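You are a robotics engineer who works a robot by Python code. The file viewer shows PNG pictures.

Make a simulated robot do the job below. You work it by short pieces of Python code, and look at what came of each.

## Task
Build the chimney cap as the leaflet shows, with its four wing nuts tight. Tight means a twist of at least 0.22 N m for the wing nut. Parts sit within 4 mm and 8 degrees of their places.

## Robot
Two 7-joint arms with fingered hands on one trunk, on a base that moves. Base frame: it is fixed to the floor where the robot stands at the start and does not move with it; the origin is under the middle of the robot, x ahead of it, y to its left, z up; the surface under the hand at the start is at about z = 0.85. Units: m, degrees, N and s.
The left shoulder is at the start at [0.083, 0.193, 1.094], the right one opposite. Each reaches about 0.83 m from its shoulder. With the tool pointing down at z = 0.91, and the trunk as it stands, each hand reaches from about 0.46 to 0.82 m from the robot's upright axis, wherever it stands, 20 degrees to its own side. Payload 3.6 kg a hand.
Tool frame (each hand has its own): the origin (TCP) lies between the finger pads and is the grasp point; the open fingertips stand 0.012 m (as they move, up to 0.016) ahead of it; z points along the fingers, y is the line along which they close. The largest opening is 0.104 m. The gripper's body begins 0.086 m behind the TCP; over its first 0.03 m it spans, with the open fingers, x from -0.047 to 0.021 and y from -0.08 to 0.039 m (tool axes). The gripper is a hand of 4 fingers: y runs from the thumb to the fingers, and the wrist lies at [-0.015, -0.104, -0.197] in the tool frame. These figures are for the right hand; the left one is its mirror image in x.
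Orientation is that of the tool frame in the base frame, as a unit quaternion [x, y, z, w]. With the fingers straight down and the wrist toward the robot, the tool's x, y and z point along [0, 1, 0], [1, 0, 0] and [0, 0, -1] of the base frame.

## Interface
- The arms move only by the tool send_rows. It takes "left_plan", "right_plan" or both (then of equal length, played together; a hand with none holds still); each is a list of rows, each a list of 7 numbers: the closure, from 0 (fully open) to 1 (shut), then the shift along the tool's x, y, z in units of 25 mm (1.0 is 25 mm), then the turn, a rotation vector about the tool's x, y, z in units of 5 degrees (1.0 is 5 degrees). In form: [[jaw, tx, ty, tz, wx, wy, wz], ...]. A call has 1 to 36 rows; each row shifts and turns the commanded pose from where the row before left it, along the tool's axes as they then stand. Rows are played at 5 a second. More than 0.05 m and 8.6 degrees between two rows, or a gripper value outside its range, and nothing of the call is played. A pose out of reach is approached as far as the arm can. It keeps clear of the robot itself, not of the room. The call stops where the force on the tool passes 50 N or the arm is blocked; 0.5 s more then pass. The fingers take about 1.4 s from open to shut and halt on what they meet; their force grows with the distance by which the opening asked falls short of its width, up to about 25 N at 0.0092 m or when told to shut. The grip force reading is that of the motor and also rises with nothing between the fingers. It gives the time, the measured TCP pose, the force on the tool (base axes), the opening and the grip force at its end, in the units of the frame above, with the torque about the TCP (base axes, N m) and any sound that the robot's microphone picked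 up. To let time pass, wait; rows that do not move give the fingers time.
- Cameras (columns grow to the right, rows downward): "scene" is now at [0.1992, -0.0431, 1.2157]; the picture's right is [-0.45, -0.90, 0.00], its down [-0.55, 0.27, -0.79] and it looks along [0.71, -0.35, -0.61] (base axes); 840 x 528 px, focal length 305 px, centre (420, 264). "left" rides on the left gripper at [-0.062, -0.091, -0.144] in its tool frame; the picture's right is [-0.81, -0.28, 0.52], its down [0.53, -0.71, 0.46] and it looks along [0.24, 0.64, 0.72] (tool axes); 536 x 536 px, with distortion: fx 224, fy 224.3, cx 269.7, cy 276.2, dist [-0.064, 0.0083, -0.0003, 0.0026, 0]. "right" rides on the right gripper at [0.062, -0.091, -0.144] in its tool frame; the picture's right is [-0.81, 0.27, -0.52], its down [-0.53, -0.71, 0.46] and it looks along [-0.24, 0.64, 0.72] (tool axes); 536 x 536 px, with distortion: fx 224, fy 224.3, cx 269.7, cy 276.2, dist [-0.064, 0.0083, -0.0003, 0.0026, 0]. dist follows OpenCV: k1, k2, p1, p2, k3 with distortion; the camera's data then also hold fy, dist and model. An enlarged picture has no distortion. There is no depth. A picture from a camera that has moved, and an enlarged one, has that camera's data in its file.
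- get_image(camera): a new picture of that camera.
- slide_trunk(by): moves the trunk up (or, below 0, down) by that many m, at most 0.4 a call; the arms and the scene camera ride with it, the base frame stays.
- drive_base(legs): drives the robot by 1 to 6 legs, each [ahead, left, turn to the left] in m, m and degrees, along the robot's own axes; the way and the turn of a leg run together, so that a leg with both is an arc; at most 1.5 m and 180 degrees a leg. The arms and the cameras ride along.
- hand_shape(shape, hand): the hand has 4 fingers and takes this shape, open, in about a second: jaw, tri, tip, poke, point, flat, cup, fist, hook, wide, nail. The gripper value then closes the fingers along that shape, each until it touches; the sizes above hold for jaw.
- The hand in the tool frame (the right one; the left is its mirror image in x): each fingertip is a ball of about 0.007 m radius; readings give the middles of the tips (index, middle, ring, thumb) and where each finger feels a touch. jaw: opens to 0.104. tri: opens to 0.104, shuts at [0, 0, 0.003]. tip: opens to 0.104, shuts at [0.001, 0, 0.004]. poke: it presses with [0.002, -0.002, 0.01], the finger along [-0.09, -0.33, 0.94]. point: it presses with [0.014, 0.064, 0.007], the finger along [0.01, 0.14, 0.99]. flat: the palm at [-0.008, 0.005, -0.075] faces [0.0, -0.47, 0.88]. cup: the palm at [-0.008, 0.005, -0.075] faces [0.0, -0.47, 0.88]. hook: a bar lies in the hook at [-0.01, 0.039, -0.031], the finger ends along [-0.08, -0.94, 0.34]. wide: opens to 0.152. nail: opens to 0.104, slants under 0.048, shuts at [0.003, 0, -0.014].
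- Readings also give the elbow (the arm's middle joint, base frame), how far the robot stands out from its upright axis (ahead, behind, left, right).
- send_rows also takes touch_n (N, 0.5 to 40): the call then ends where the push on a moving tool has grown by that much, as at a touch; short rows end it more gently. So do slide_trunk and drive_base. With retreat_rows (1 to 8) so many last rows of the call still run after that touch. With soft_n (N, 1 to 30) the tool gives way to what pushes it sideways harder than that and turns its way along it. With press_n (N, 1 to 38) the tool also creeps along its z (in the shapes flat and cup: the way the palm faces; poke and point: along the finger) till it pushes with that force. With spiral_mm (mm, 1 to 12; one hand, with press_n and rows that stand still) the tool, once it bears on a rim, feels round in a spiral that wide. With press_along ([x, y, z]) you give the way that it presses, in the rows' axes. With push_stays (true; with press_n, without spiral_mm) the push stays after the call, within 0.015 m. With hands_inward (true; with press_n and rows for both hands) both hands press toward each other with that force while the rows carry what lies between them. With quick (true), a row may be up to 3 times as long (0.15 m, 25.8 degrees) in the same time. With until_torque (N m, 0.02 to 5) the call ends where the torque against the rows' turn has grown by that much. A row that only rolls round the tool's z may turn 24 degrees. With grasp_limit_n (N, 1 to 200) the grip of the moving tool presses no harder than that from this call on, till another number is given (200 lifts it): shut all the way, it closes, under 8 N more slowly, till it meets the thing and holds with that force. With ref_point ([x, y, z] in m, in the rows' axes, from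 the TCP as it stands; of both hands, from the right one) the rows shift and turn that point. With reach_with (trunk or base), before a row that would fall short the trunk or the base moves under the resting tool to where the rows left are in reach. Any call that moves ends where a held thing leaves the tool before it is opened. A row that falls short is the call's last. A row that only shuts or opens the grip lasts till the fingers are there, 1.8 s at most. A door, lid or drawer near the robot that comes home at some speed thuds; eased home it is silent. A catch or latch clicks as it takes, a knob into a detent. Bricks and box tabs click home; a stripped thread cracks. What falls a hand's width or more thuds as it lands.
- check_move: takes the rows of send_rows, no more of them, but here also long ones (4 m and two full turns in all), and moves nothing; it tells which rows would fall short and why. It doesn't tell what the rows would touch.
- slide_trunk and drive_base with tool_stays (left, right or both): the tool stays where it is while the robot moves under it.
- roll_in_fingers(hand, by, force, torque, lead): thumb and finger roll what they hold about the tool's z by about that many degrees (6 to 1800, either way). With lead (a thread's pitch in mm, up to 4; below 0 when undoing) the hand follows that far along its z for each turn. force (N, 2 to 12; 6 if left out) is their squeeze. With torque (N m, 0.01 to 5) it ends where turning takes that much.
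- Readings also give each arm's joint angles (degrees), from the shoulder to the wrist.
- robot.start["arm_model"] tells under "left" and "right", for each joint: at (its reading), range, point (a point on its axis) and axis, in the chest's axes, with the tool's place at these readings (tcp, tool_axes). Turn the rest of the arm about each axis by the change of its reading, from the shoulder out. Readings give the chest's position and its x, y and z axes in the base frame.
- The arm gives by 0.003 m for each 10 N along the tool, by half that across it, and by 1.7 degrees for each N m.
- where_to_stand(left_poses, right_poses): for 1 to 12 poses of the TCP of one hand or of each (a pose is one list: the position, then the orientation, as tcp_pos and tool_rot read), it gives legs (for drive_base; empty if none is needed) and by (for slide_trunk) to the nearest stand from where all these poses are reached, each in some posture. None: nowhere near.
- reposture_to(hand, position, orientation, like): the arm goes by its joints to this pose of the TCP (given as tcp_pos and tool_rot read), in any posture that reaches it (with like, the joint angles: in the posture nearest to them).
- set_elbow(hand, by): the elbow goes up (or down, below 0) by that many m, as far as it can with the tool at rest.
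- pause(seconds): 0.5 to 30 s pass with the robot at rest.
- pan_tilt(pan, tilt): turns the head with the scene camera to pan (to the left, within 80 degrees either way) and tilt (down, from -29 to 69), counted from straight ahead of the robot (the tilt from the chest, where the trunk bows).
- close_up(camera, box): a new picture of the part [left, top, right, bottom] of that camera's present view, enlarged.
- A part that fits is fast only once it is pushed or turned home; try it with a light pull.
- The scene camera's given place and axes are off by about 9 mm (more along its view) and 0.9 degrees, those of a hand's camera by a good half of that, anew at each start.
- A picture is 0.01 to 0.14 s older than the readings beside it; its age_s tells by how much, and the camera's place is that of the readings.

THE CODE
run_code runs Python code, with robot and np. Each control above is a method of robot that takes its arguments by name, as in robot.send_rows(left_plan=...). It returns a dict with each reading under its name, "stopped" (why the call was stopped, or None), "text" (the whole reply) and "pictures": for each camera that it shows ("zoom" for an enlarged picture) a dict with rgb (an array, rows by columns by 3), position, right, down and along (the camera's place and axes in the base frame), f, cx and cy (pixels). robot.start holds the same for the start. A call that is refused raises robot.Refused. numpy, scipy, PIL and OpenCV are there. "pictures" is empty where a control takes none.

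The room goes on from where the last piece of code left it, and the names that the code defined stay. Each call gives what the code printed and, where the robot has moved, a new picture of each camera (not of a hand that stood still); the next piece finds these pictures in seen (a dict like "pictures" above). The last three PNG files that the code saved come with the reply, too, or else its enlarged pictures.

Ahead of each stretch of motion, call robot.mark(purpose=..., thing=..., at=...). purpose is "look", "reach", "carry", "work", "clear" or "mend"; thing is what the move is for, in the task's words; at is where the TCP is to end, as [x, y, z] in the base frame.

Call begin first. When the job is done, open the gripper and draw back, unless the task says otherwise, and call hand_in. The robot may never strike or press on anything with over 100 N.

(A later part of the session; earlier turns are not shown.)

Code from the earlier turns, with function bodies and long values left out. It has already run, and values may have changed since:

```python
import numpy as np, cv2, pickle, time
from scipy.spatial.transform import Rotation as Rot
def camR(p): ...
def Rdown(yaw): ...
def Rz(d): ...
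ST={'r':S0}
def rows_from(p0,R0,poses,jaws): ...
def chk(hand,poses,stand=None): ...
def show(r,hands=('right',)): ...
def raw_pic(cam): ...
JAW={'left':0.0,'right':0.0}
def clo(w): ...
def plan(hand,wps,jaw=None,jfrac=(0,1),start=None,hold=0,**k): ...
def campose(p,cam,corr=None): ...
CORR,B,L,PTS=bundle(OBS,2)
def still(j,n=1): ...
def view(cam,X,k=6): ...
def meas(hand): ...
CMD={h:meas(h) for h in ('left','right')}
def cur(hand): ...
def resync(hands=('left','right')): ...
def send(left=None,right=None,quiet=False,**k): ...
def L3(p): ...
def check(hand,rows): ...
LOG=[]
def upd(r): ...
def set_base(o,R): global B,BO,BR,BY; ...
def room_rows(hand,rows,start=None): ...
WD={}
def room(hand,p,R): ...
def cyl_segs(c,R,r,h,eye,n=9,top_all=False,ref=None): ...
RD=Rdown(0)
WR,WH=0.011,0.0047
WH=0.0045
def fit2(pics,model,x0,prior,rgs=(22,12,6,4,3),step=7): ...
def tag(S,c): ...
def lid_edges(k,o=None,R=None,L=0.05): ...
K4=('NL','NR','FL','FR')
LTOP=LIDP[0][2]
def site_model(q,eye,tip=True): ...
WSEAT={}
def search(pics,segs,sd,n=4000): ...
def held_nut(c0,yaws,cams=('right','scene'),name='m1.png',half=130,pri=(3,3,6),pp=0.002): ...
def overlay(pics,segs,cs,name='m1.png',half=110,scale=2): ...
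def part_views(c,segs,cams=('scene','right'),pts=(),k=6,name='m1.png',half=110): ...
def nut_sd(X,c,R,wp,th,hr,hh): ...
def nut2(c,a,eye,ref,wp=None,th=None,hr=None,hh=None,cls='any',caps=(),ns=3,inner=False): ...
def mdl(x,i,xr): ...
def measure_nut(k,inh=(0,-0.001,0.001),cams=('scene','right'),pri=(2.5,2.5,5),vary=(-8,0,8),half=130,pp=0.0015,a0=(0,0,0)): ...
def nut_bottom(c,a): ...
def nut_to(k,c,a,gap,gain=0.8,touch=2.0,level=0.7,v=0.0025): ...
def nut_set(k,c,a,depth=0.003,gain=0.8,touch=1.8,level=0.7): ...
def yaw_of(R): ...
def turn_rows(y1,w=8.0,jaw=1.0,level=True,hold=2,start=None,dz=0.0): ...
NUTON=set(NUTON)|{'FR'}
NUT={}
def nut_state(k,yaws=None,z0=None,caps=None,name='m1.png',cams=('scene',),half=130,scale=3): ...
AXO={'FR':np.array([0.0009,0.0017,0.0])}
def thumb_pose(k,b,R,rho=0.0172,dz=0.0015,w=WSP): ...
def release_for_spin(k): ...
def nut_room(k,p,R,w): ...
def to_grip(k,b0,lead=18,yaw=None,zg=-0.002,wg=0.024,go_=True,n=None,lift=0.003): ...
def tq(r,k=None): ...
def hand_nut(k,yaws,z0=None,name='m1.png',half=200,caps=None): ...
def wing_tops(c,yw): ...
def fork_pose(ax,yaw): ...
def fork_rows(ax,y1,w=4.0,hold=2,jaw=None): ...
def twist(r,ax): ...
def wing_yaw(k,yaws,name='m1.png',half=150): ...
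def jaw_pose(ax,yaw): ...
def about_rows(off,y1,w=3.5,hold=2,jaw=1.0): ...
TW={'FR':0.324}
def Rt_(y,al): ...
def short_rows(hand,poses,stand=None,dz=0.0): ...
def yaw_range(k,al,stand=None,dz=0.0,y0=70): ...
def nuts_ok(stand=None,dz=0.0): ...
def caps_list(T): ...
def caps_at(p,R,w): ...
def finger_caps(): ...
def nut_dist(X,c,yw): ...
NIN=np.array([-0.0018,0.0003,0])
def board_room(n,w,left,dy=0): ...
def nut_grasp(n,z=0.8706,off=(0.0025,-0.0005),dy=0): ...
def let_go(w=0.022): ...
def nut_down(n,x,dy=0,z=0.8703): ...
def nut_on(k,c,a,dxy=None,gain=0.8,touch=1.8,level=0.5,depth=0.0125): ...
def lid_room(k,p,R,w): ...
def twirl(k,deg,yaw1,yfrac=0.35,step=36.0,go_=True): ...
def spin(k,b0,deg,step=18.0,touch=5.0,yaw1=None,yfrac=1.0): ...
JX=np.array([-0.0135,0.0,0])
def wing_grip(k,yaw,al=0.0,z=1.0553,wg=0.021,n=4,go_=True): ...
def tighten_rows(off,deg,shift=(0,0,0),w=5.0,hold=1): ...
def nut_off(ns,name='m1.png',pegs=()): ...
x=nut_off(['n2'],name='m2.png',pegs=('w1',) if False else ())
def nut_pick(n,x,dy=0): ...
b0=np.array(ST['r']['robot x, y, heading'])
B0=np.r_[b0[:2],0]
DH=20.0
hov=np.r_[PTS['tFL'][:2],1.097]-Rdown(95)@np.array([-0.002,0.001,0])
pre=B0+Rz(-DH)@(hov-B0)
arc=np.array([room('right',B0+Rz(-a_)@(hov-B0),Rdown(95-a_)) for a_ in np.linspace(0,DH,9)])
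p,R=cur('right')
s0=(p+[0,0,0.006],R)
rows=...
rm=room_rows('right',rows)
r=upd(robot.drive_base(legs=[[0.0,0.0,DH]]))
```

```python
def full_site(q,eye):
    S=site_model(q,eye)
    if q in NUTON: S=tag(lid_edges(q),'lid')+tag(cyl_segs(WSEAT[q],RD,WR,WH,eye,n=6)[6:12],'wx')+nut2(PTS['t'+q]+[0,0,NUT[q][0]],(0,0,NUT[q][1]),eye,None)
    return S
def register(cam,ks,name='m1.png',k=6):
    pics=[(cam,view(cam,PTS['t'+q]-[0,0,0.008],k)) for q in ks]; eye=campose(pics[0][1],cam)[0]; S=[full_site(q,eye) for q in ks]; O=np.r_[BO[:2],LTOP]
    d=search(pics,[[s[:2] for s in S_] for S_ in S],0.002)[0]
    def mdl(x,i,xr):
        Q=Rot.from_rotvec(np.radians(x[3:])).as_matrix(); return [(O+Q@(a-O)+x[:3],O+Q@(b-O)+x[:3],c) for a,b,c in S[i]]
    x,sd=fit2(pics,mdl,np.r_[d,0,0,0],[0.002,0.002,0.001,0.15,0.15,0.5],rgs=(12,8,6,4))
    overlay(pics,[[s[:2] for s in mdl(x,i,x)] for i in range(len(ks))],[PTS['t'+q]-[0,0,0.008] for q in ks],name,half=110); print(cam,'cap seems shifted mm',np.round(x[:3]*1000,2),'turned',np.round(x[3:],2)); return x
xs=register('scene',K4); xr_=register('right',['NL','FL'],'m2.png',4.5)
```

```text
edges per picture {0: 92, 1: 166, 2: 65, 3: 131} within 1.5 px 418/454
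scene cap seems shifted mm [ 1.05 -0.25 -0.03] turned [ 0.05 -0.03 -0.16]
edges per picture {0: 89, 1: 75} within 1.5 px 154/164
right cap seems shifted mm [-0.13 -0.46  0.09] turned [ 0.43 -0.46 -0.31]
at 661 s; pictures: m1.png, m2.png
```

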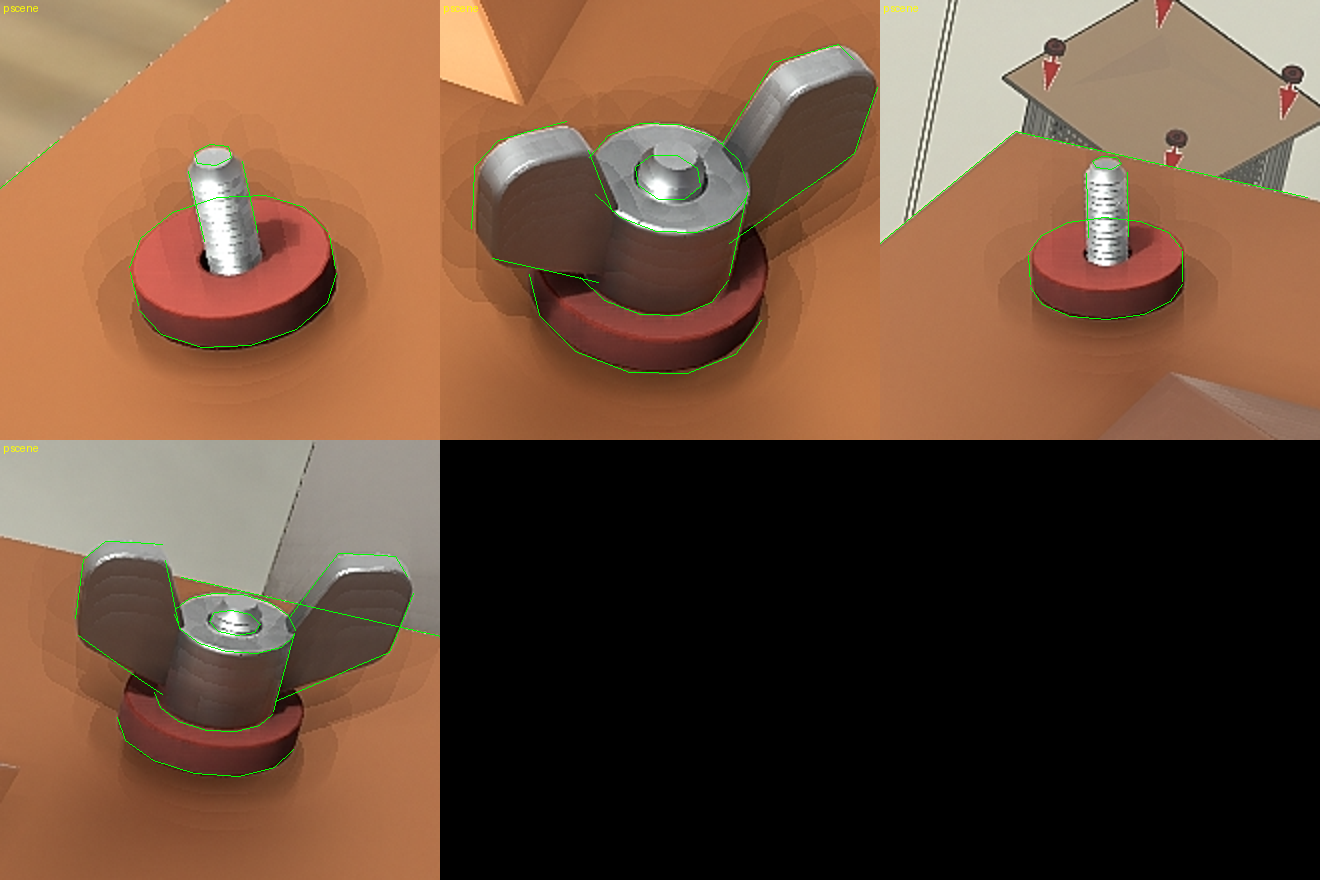

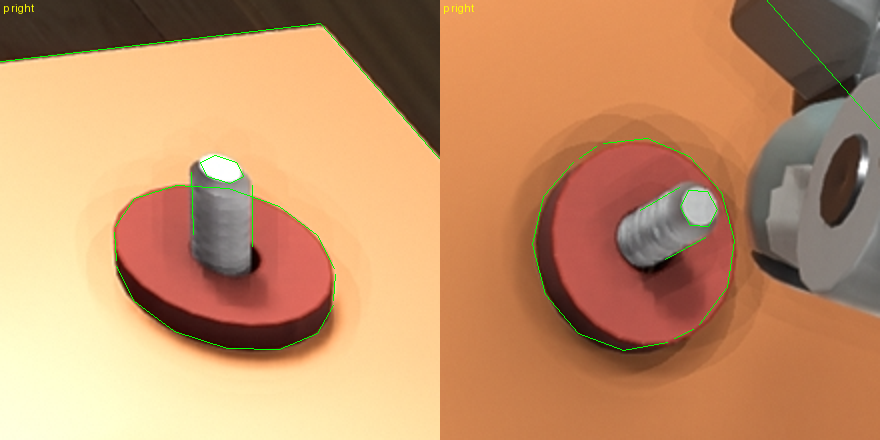

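```python
def absorb(cam,x):
    pr=raw_pic(cam); o,Rc=campose(pr,cam,CORR); O=np.r_[BO[:2],LTOP]; Q=Rot.from_rotvec(np.radians(x[3:])).as_matrix()
    o1,R1=O+Q.T@(o-x[:3]-O),Q.T@Rc; Rr=camR(pr); U,_,Vt=np.linalg.svd(Rr); Rr=U@Vt
    CORR[cam]=np.r_[Rr.T@(o1-np.array(pr['position'])),Rot.from_matrix(Rr.T@R1).as_rotvec()]
absorb('scene',xs)
c,a=measure_nut('FL',inh=(-0.002,0.001,0),half=160); b=nut_bottom(c,a); print('bottom - tip',np.round((b-PTS['tFL'])*1000,1))
r=nut_to('FL',c,a,0.006,gain=0.9,v=0.005,level=0.6)
c,a=measure_nut('FL',inh=(-0.002,0.001,0),half=160); print('bottom - tip',np.round((nut_bottom(c,a)-PTS['tFL'])*1000,1))
```

```text
edges per picture {0: 100, 1: 89, 2: 90} within 1.5 px 235/279
top - rod tip mm [ 1.1  1.5 39.8] sd [0.13 0.13 0.12] angles [  0.7   1.5 191.5] views off [-0.  -0.  -0.   0.7 -0.5  0.8] in hand [-2.6  0.4 -1.7]
bottom - tip [ 0.8  1.6 28.8]
stopped: None clock 662.4 base [0.0143, -0.29, 56.5] chest [0.0398, -0.2481, 1.1941]
right p [0.6408, -0.0851, 1.0736] yaw 94.7 z [ 0.012 -0.011 -1.   ] F [-0.3, 0.4, 0.0] T [-0.01, 0.01, 0.01] w 0.0055 grip 4.7 q [-10.4, 109.0, 36.9, 84.0, 126.6, -59.6, -39.0]
   right_mean force : [-0.16, -0.13, -0.3]
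   right_touch : [[0.0036, 0.0047, 0.0036], [-0.0086, 0.0067, 0.0042], None, [-0.0005, -0.0057, 0.0027]]
edges per picture {0: 98, 1: 76, 2: 98} within 1.5 px 227/272
top - rod tip mm [ 0.9 -0.9 17.8] sd [0.12 0.13 0.14] angles [  0.5   0.8 192. ] views off [-0.   0.  -0.   2.4 -0.2  0.1] in hand [-3.5  1.1 -1.6]
bottom - tip [ 0.7 -0.8  6.8]
at 662 s; pictures: scene, right, m1.png
```

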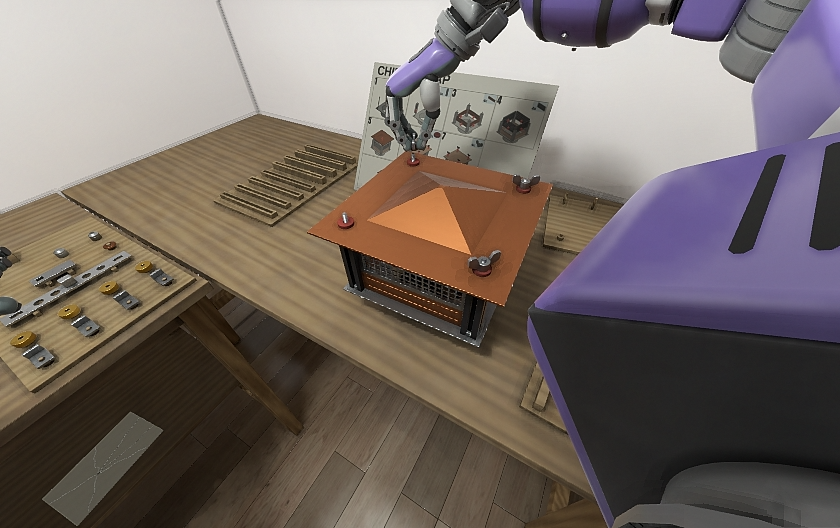

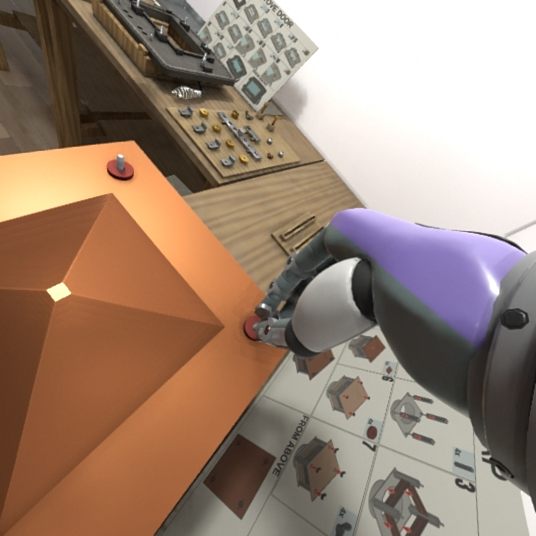

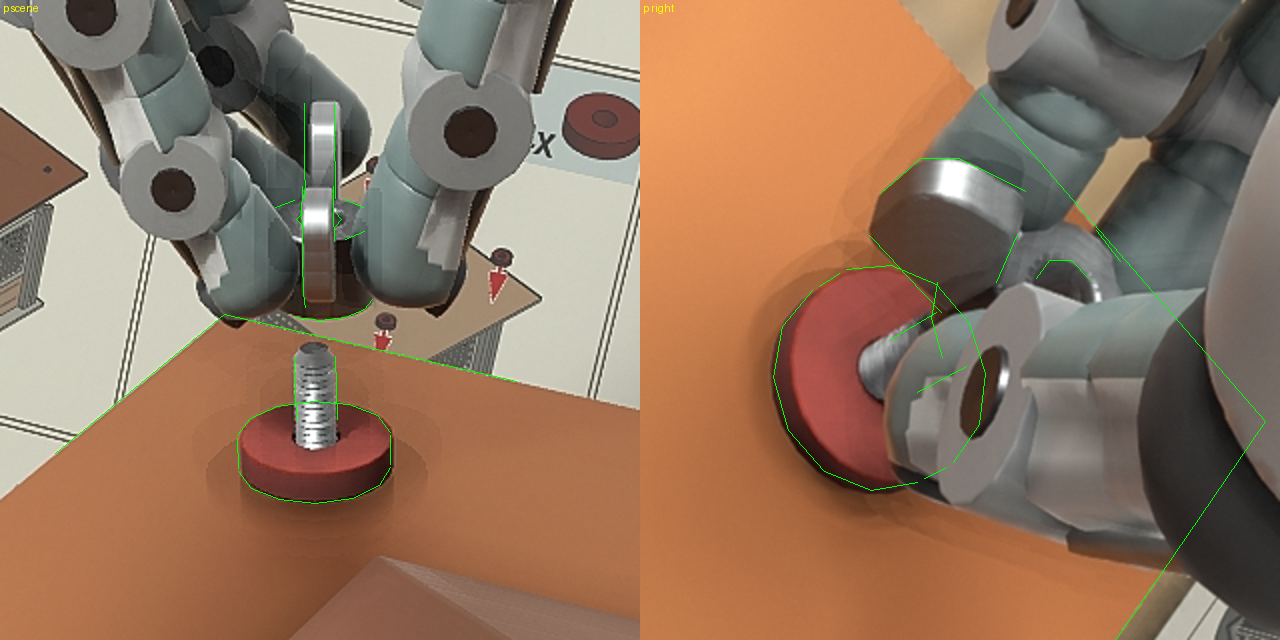

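```python
r=nut_on('FL',c,a,dxy=np.array([-0.0006,0.0009]),touch=2.2,level=0.0)
c,a=measure_nut('FL',inh=(-0.003,0.001,-0.0015),half=160,vary=(0,),a0=(0,0,6)); print('bottom - tip',np.round((nut_bottom(c,a)-PTS['tFL'])*1000,1))
```

```text
stopped: stopped in row 11 (right hand): the force on the tool changed by as much as was asked; the commanded pose now lies on the row's line, as far along as the tool got clock 665.1 base [0.0143, -0.29, 56.5] chest [0.0398, -0.2482, 1.1941]
right p [0.6395, -0.0824, 1.061] yaw 94.7 z [ 0.012 -0.011 -1.   ] F [0.4, -1.5, -0.2] T [0.02, 0.05, 0.02] w 0.0075 grip 6.9 q [-11.8, 108.7, 36.5, 84.9, 126.4, -57.7, -39.2]
   right_touch : [[0.0044, 0.006, 0.004], [-0.0075, 0.0061, 0.0039], None, [-0.0008, -0.0053, 0.0029]]
   stopped in row 11 (right hand) : the force on the tool changed by as much as was asked; the commanded pose now lies on the row's line, as far along as the tool got
went down mm 12.4 of the gap 6.8
edges per picture {0: 76, 1: 51, 2: 102} within 1.5 px 189/229
top - rod tip mm [0.3 1.4 4.4] sd [0.14 0.13 0.17] angles [ -4.1   1.5 193.1] views off [ 0.1 -0.3  0.1  0.9  0.8  0. ] in hand [-2.8  1.8 -0.7]
bottom - tip [-0.   0.6 -6.6]
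at 665 s; pictures: scene, right, m1.png
```

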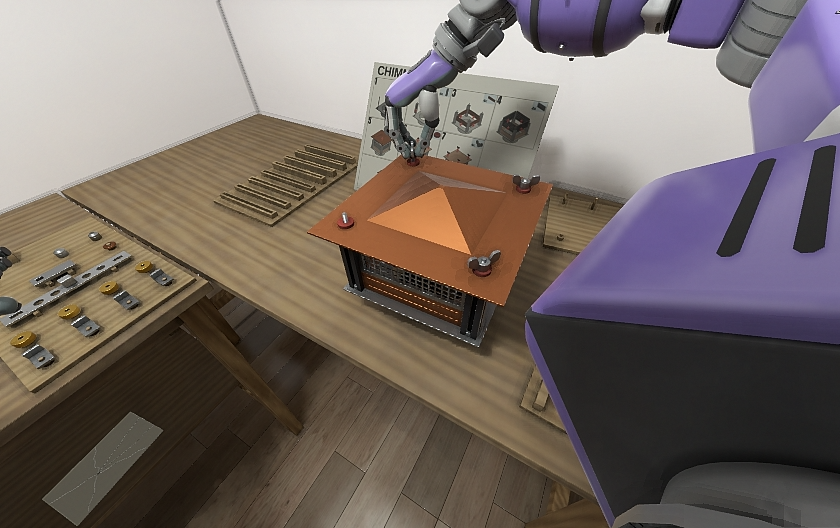

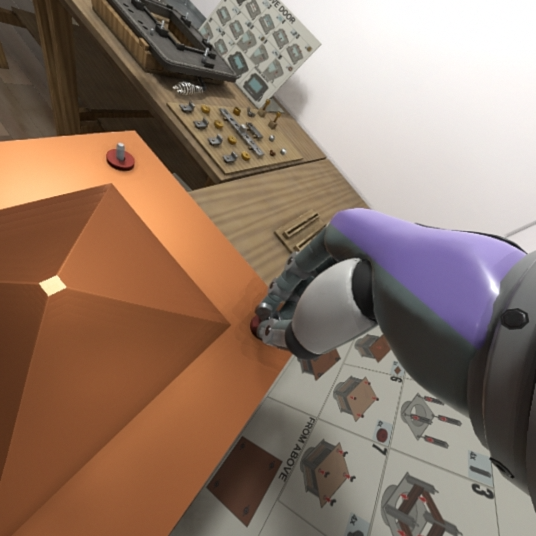

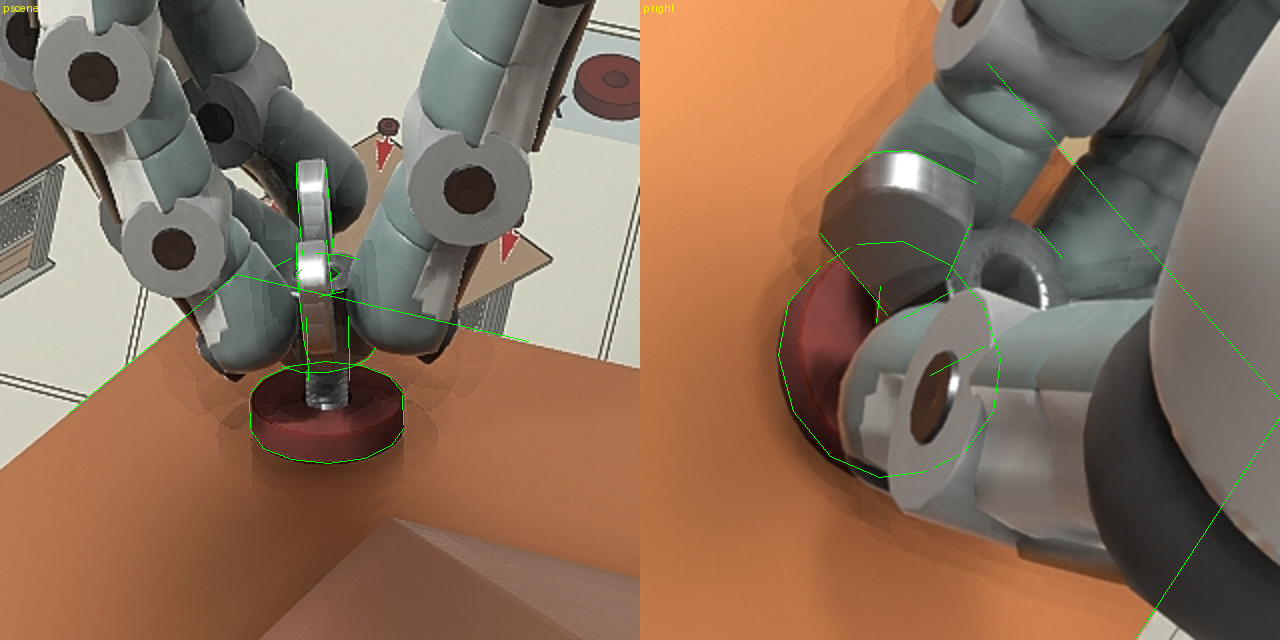

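```python
p,R=cur('right'); q=(p+[-0.0001,-0.0009,-0.001],R); rows=rows_from(p,R,[q],[1.0])+still(1.0,4)
sv=CMD['right']; CMD['right']=q; rr_,ax=about_rows(np.array([-0.0025,0.001,0]),50,w=6.0); CMD['right']=sv; rows+=rr_; assert check('right',rows)
robot.mark(purpose='work',thing='wing nut',at=L3(cur('right')[0]))
r=send(right=rows,press_n=2,soft_n=2.5,until_torque=0.12); print(r['right_fingertips']); NUTON.add('FL')
nut_state('FL',yaws=np.arange(135,175,5),z0=0.001,half=130,scale=3);
```

```text
stopped: None clock 668.8 base [0.0143, -0.2901, 56.5] chest [0.0394, -0.2481, 1.1941]
right p [0.6386, -0.0811, 1.0567] yaw 50.1 z [ 0.002  0.006 -1.   ] F [-1.8, -0.2, 1.4] T [-0.01, 0.04, 0.06] w 0.006 grip 7.4 q [4.1, 109.5, 20.8, 104.3, 86.2, -50.6, 35.3]
   right_mean force : [-1.83, 0.63, 0.92]
   right_touch : [[0.0025, 0.0047, 0.0039], [-0.0119, 0.0051, 0.0038], None, [-0.0011, -0.0067, 0.0029]]
[[0.0055, 0.0093, 0.0039], [-0.0109, 0.01, 0.004], [-0.0278, 0.0044, 0.0], [-0.0003, -0.0103, 0.0035]]
edges per picture {0: 64} within 1.5 px 62/64
FL hub top over rod tip mm 0.59 gap to washer mm 3.17 wing yaw 152.2 view off [ 0.  -0.2  0. ]
at 669 s; pictures: scene, right, m1.png
```

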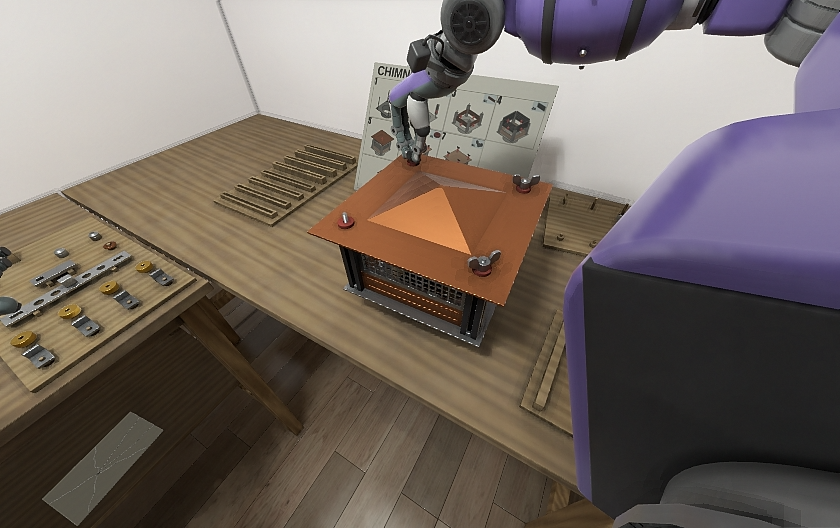

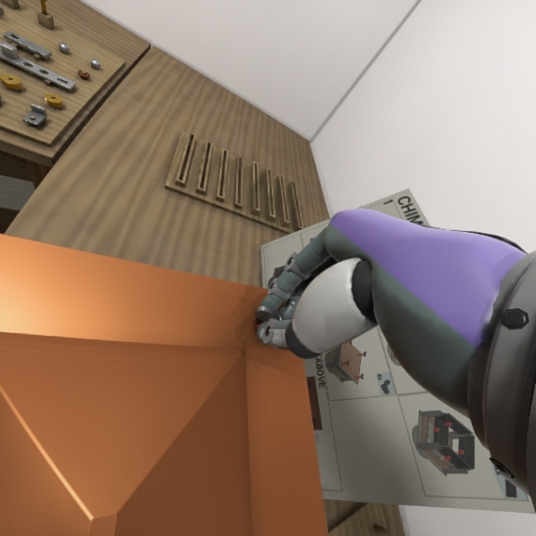

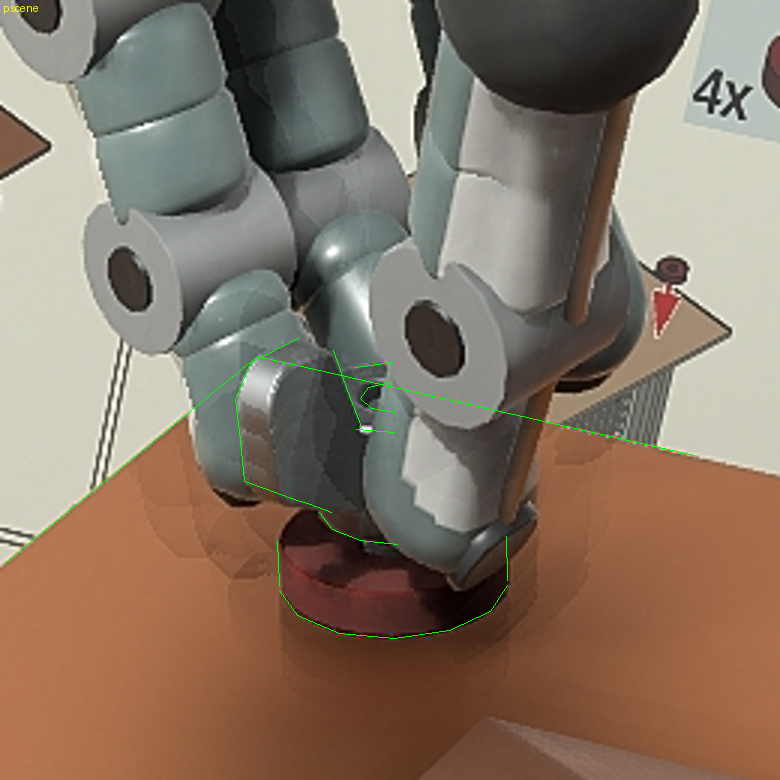

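```python
AXO['FL']=np.array([0.0007,0.0003,0])
b=twirl('FL',1044,130,yfrac=0.8)
nut_state('FL',z0=-0.002,yaws=(b-31)%180+np.arange(-12,13,4),half=130,scale=3); print(b%360)
```

```text
34 rows; lid 6.9 leaflet 149 turn per row 3.1 True
stopped: None clock 676.9 base [0.0143, -0.2901, 56.5] chest [0.04, -0.2483, 1.1941]
right p [0.6153, -0.0786, 1.0586] yaw 129.9 z [-0.    -0.011 -1.   ] F [1.5, -1.0, -0.5] T [-0.02, 0.0, 0.03] w 0.0439 grip 0.1 q [-29.6, 116.1, 52.0, 69.7, 141.2, -78.8, -76.9]
   right_touch : [None, None, None, [0.002, -0.027, 0.0025]]
edges per picture {0: 104} within 1.5 px 100/104
FL hub top over rod tip mm -2.05 gap to washer mm 0.53 wing yaw 50.3 view off [ 0.  -0.1 -0. ]
244.1215735047997
at 677 s; pictures: scene, right, m1.png
```

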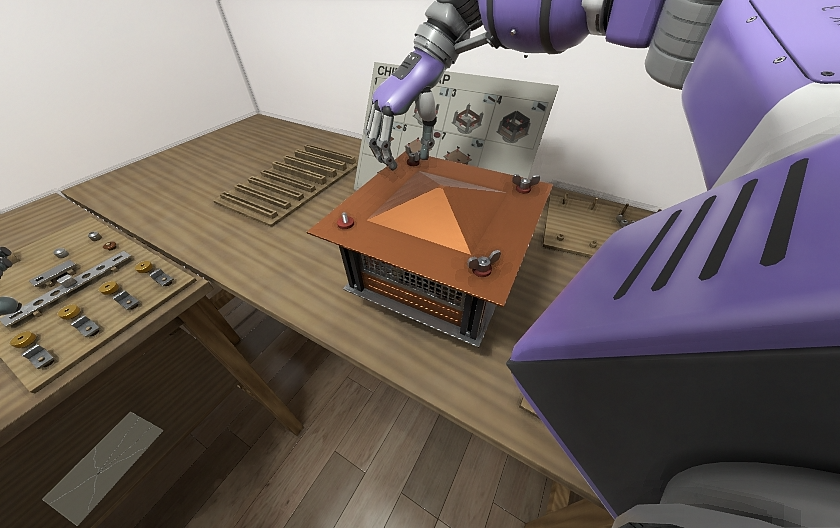

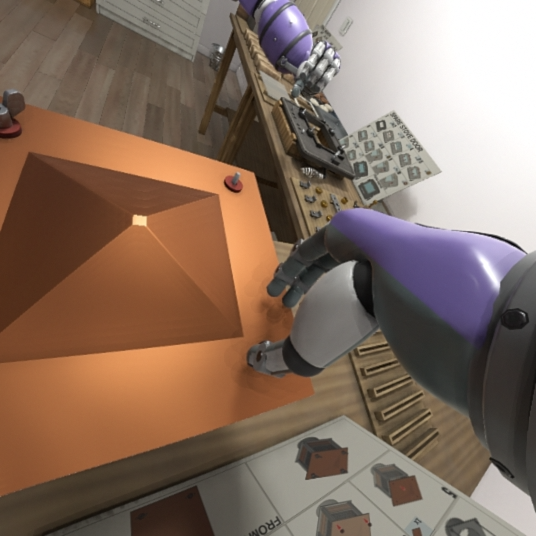

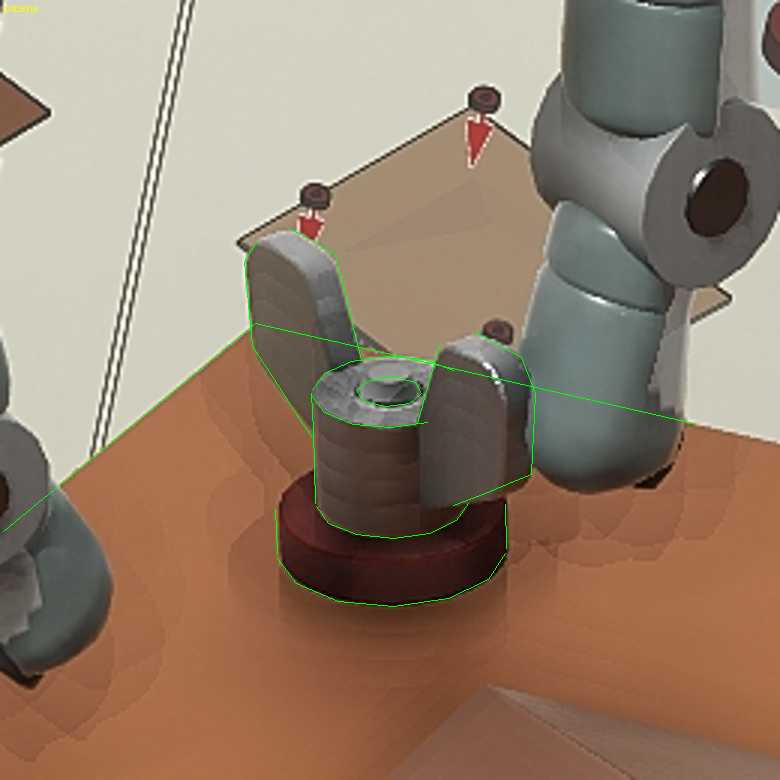

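```python
r,b=spin('FL',b+5,420,touch=5.0,yaw1=138)
nut_state('FL',z0=-0.0026,yaws=(b-29)%180+np.arange(-12,13,4),half=130,scale=3); print('twist %.3f'%twist(r,PTS['tFL']+AXO['FL']))
```

```text
24 rows, lid 8.6
stopped: stopped in row 22 (right hand): the force on the tool changed by as much as was asked; the commanded pose now lies on the row's line, as far along as the tool got clock 683.0 base [0.0143, -0.2901, 56.5] chest [0.0408, -0.2491, 1.1943]
right p [0.6165, -0.0814, 1.0584] yaw 136.7 z [ 0.001 -0.002 -1.   ] F [5.1, -0.4, 0.4] T [0.01, -0.02, 0.03] w 0.0409 grip 0.1 q [-32.2, 117.8, 53.6, 65.8, 142.8, -83.5, -84.3]
   right_touch : [None, None, None, [0.003, -0.023, 0.0039]]
   stopped in row 22 (right hand) : the force on the tool changed by as much as was asked; the commanded pose now lies on the row's line, as far along as the tool got
thumb at bearing -105, radius 20.7, height -2.4
edges per picture {0: 105} within 1.5 px 100/105
FL hub top over rod tip mm -2.95 gap to washer mm -0.37 wing yaw 57.7 view off [-0.  -0.2 -0. ]
twist 0.036
at 683 s; pictures: scene, right, m1.png
```

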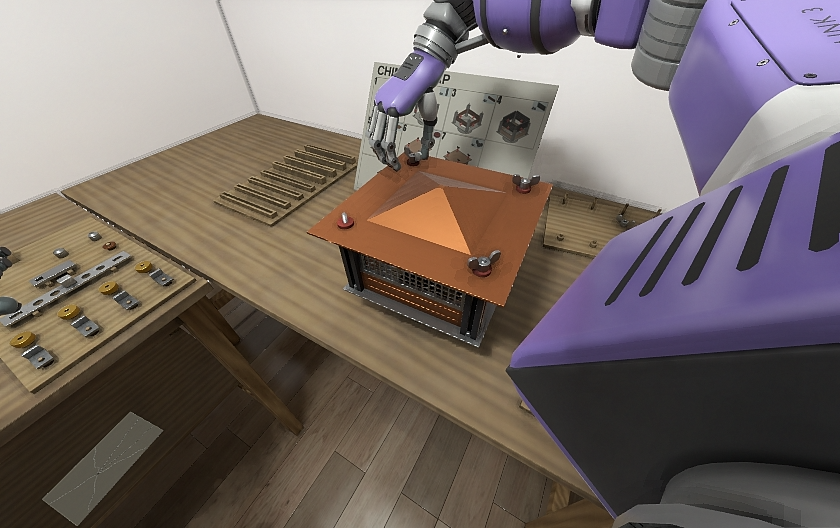

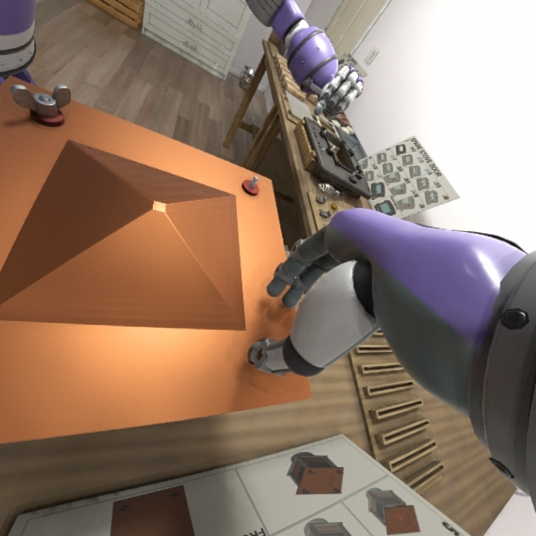

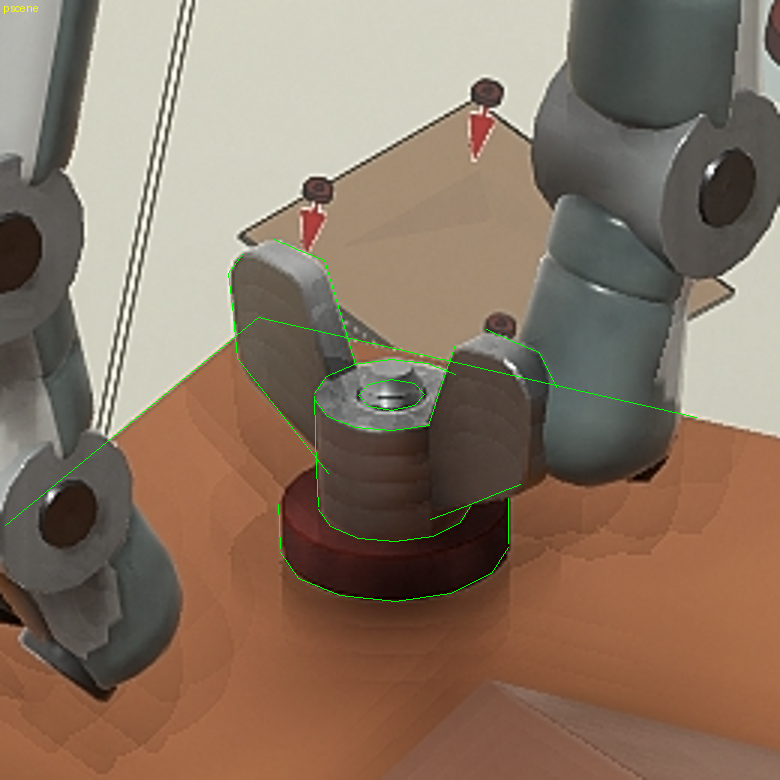

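```python
AXO['FL']=np.array([0.0002,0.0002,0]); NUT['FL']=(-0.0026,57.7)
r=wing_grip('FL',147,al=0,z=1.0550)
part_views(PTS['tFL'],[],cams=('scene','right'),half=130);
```

```text
[[5 7 5 4]
 [1 6 9 9]
 [6 5 4 3]]
stopped: None clock 685.5 base [0.0143, -0.2901, 56.5] chest [0.0398, -0.2504, 1.1945]
right p [0.6347, -0.0946, 1.0571] yaw 147.0 z [ 0.  0. -1.] F [3.2, -3.7, 3.8] T [0.05, 0.03, -0.01] w 0.0125 grip 14.7 q [-37.2, 122.8, 55.0, 53.3, 145.2, -94.2, -98.3]
   right_mean force : [3.59, -2.1, 2.2]
   right_touch : [[0.0062, 0.0023, 0.0015], [-0.0121, 0.0071, 0.0052], None, [0.001, -0.0017, 0.0009]]
[[0.0062, 0.0072, 0.0023], [-0.0105, 0.0117, 0.003], [-0.0277, 0.0094, 0.0], [0.0003, -0.0068, 0.0009]] twist 0.047
at 685 s; pictures: scene, right, m1.png
```

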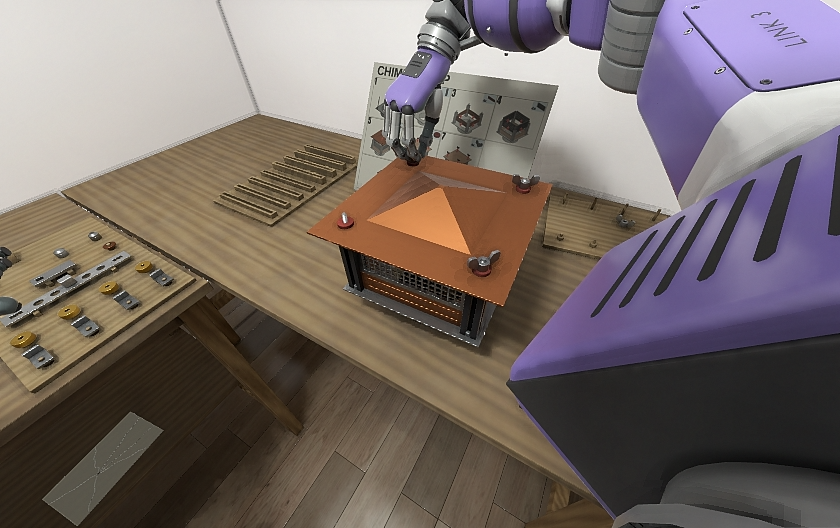

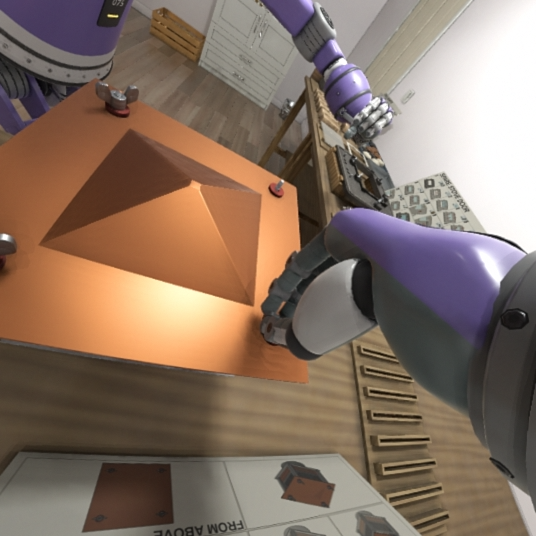

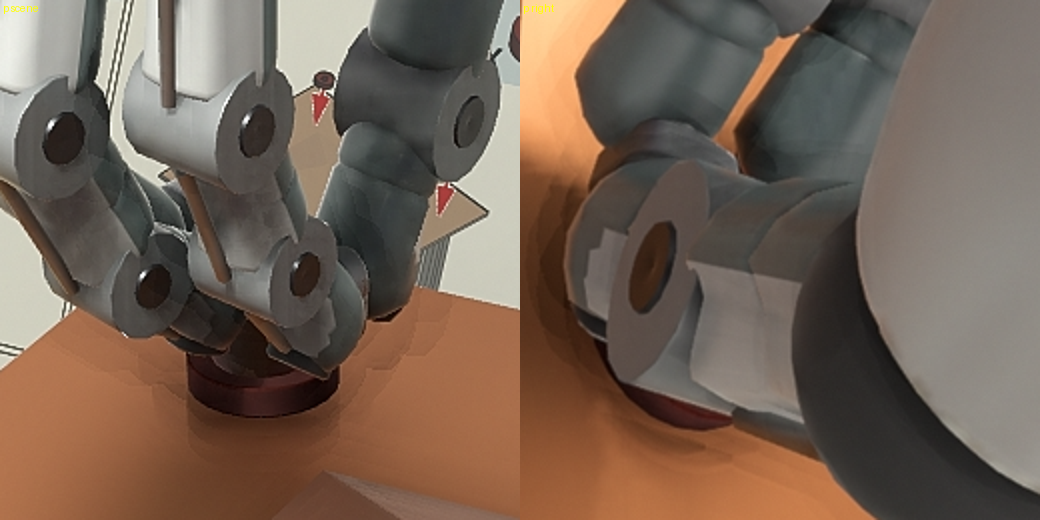

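```python
p,R=cur('right'); rows,ax=tighten_rows((-0.0137,0.0,0),165,shift=R@np.array([0,-0.0005,0.001]),hold=2); print(len(rows),ax,room_rows('right',rows).min(1)); assert check('right',rows)
r=send(right=rows,until_torque=0.47,grasp_limit_n=22); print(r['right_fingertips'],'twist %.3f'%twist(r,ax))
nut_state('FL',z0=-0.0033,yaws=np.arange(70,120,5),half=130,scale=3);
```

```text
36 [ 0.6415 -0.0824  1.0555] [  3   7 160 472]
stopped: None clock 694.4 base [0.0143, -0.29, 56.5] chest [0.0382, -0.2509, 1.197]
right p [0.6426, -0.0678, 1.059] yaw -16.7 z [ 0.005 -0.006 -1.   ] F [0.0, -2.0, 7.4] T [-0.14, -0.15, 0.44] w 0.0089 grip 22.2 q [-17.9, 130.2, 36.9, 96.6, 80.3, -84.4, 109.6]
   right_mean force : [-0.53, -2.41, 7.09]
   right_touch : [[0.0043, -0.0002, 0.0014], [-0.0122, 0.009, 0.0082], [-0.0302, 0.0096, 0.0021], [0.0016, -0.004, 0.0013]]
[[0.0063, 0.0049, 0.0005], [-0.0105, 0.0117, 0.003], [-0.0291, 0.0127, 0.0014], [0.0006, -0.0085, 0.0007]] twist 0.445
edges per picture {0: 102} within 1.5 px 83/102
FL hub top over rod tip mm -2.91 gap to washer mm -0.34 wing yaw 77.2 view off [-0.1 -0.3 -0.1]
at 694 s; pictures: scene, right, m1.png
```

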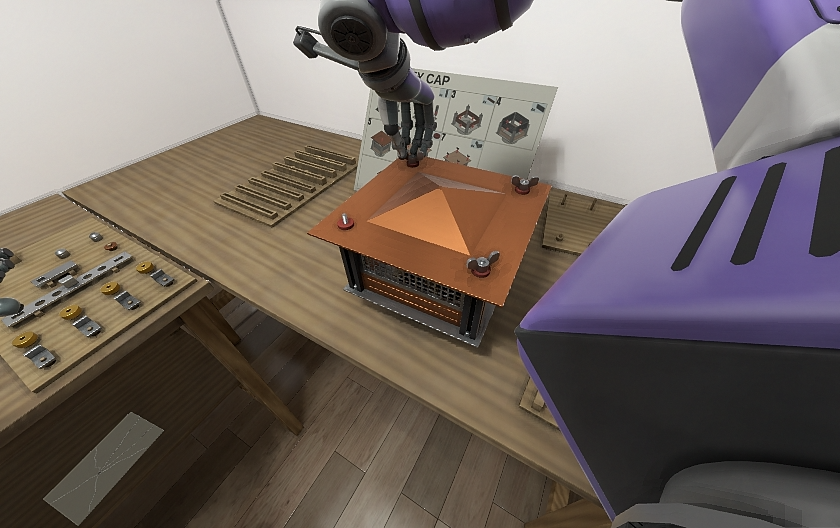

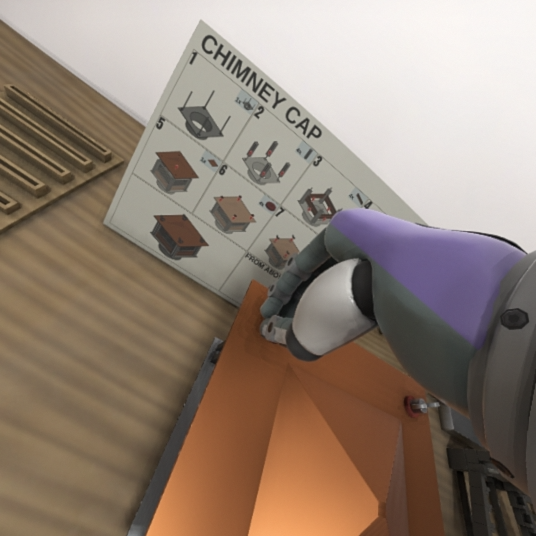

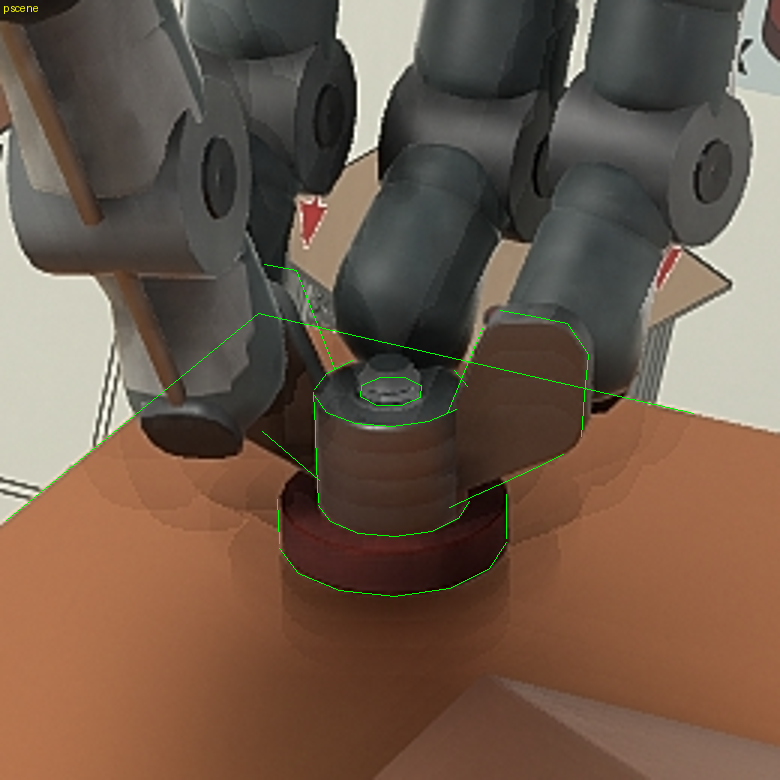

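```python
TW['FL']=0.44
g,Rg=nut_grasp('n4',off=(0.0008,-0.0002),dy=0); print(WD['n4'],{dy:board_room('n4',0.022,('n4',),dy) for dy in (-6,0,6)})
p,R=cur('right')
wps=[(np.r_[p[:2],1.095],R),(np.array([0.635,-0.31,1.102]),Rdown(-25)),(np.array([0.70,-0.44,1.06]),Rdown(-35)),(g+[0,0,0.075],Rg),(g+[0,0,0.034],Rg)]
JAW['right']=clo(0.022)
rows=still(clo(0.022),1)+plan('right',wps,v=0.038,acc=0.008,blend=[0.018,0.05,0.05,0.02,0],hold=2); rm=room_rows('right',rows); print(len(rows),rm[0][4:].min(),rm[1][6:].min(),rm[2].min(),rm[3].min())
assert check('right',rows) and rm[[2,3]].min()>15 and rm[0][4:].min()>8
robot.mark(purpose='reach',thing='wing nut',at=L3(g))
r=send(right=rows); assert not r['stopped']
x=nut_off(['n4'],name='m2.png')
nut_state('FL',z0=-0.0033,yaws=np.arange(70,110,5),caps=[],half=100,scale=3);
```

```text
49.80320638090883 {-6: {'n4': np.float64(4.9), 'pegs': np.float64(5.8)}, 0: {'n4': np.float64(4.9), 'pegs': np.float64(3.7)}, 6: {'n4': np.float64(4.9), 'pegs': np.float64(1.4)}}
25 46 41 94 159
stopped: None clock 701.4 base [0.0143, -0.29, 56.5] chest [0.0399, -0.25, 1.1987]
right p [0.7745, -0.5291, 0.8974] yaw -41.3 z [-0.005  0.006 -1.   ] F [-0.3, -0.5, -0.4] T [-0.01, -0.03, -0.03] w 0.0219 grip 0.0 q [66.6, 106.6, -79.2, 77.9, 68.7, -48.9, 91.2]
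   right_mean force : [0.04, -0.09, -0.05]
edges per picture {0: 92} within 1.5 px 81/92
offset mm [-1.1  0.6  0.1] wing turn [-0.4]
edges per picture {0: 125} within 1.5 px 119/125
FL hub top over rod tip mm -3.10 gap to washer mm -0.53 wing yaw 89.4 view off [ 0.1 -0.2 -0. ]
at 701 s; pictures: scene, right, m2.png, m1.png
```

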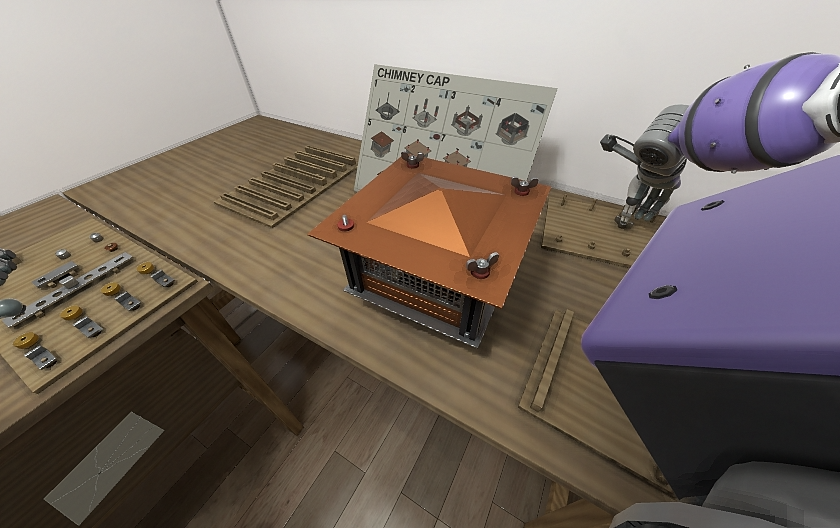

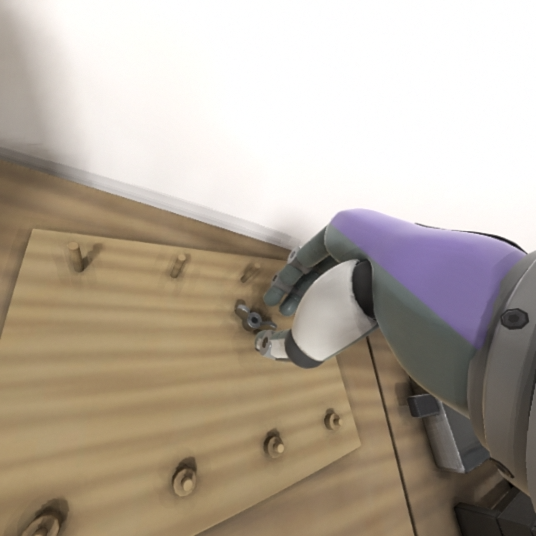

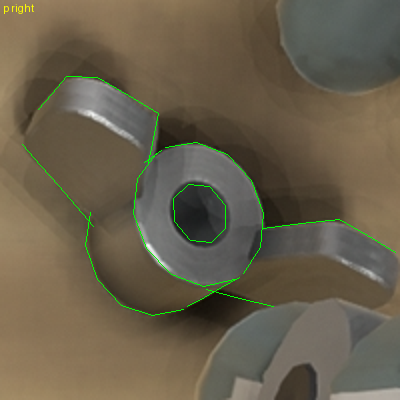

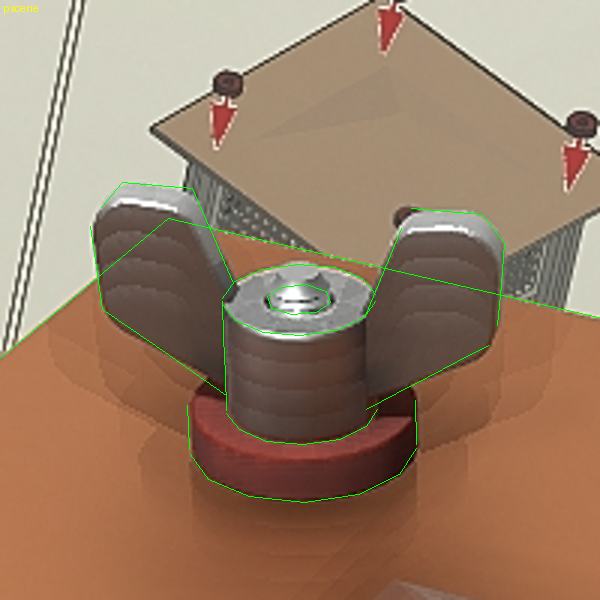

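```python
print(LOG[-1][:300]); print([l for l in LOG[-1].split('\n') if 'short' in l or 'allow' in l])
WD['n4']-=0.4; Rg=Rdown(WD['n4']-90-2); g=np.r_[(PTS['n4top']+x[:3])[:2],0.893]+Rg@(np.array([0.0003,0.0004,0])-NIN)
print(chk('right',[(g,Rg),(g-[0,0,0.023],Rg)])['text'].split('\n')[0])
r=send(right=plan('right',[(g,Rg)],v=0.004,w=2,acc=0.003,hold=2),touch_n=2.5); print('miss mm',np.round(Rg.T@(meas('right')[0]-g)*1000,1))
x=nut_off(['n4'],name='m2.png')
```

```text
clock: 701.4
left_tcp_pos: [0.2472, 0.1931, 1.0959]
left_tool_rot: [0.761, 0.335, 0.175, 0.527]
left_ft_force: [0.0, 0.0, 0.3]
left_mean force: [-0.19, 0.29, -0.27]
left_torque: [0.0, 0.01, -0.02]
left_width: 0.0193
left_finger_force: 0.0
left_shape: jaw
left_fingertips: [[-0.0056, 0.0162, 0.0041], 
["right joints allow a turn about the tool's z of: [70.0, -30.0]"]
every row is in reach
stopped: None clock 702.8 base [0.0143, -0.29, 56.5] chest [0.0399, -0.25, 1.1986]
right p [0.7801, -0.5273, 0.894] yaw -42.6 z [-0.001  0.002 -1.   ] F [0.0, -0.2, 0.0] T [0.0, 0.0, -0.02] w 0.0219 grip 0.0 q [66.5, 104.8, -78.4, 76.0, 68.1, -50.0, 92.1]
   right_mean force : [-0.16, -0.06, -0.16]
miss mm [-1.1 -1.  -1. ]
edges per picture {0: 77} within 1.5 px 66/77
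offset mm [ 0.3 -1.8  0.1] wing turn [-0.]
at 703 s; pictures: scene, right, m2.png
```

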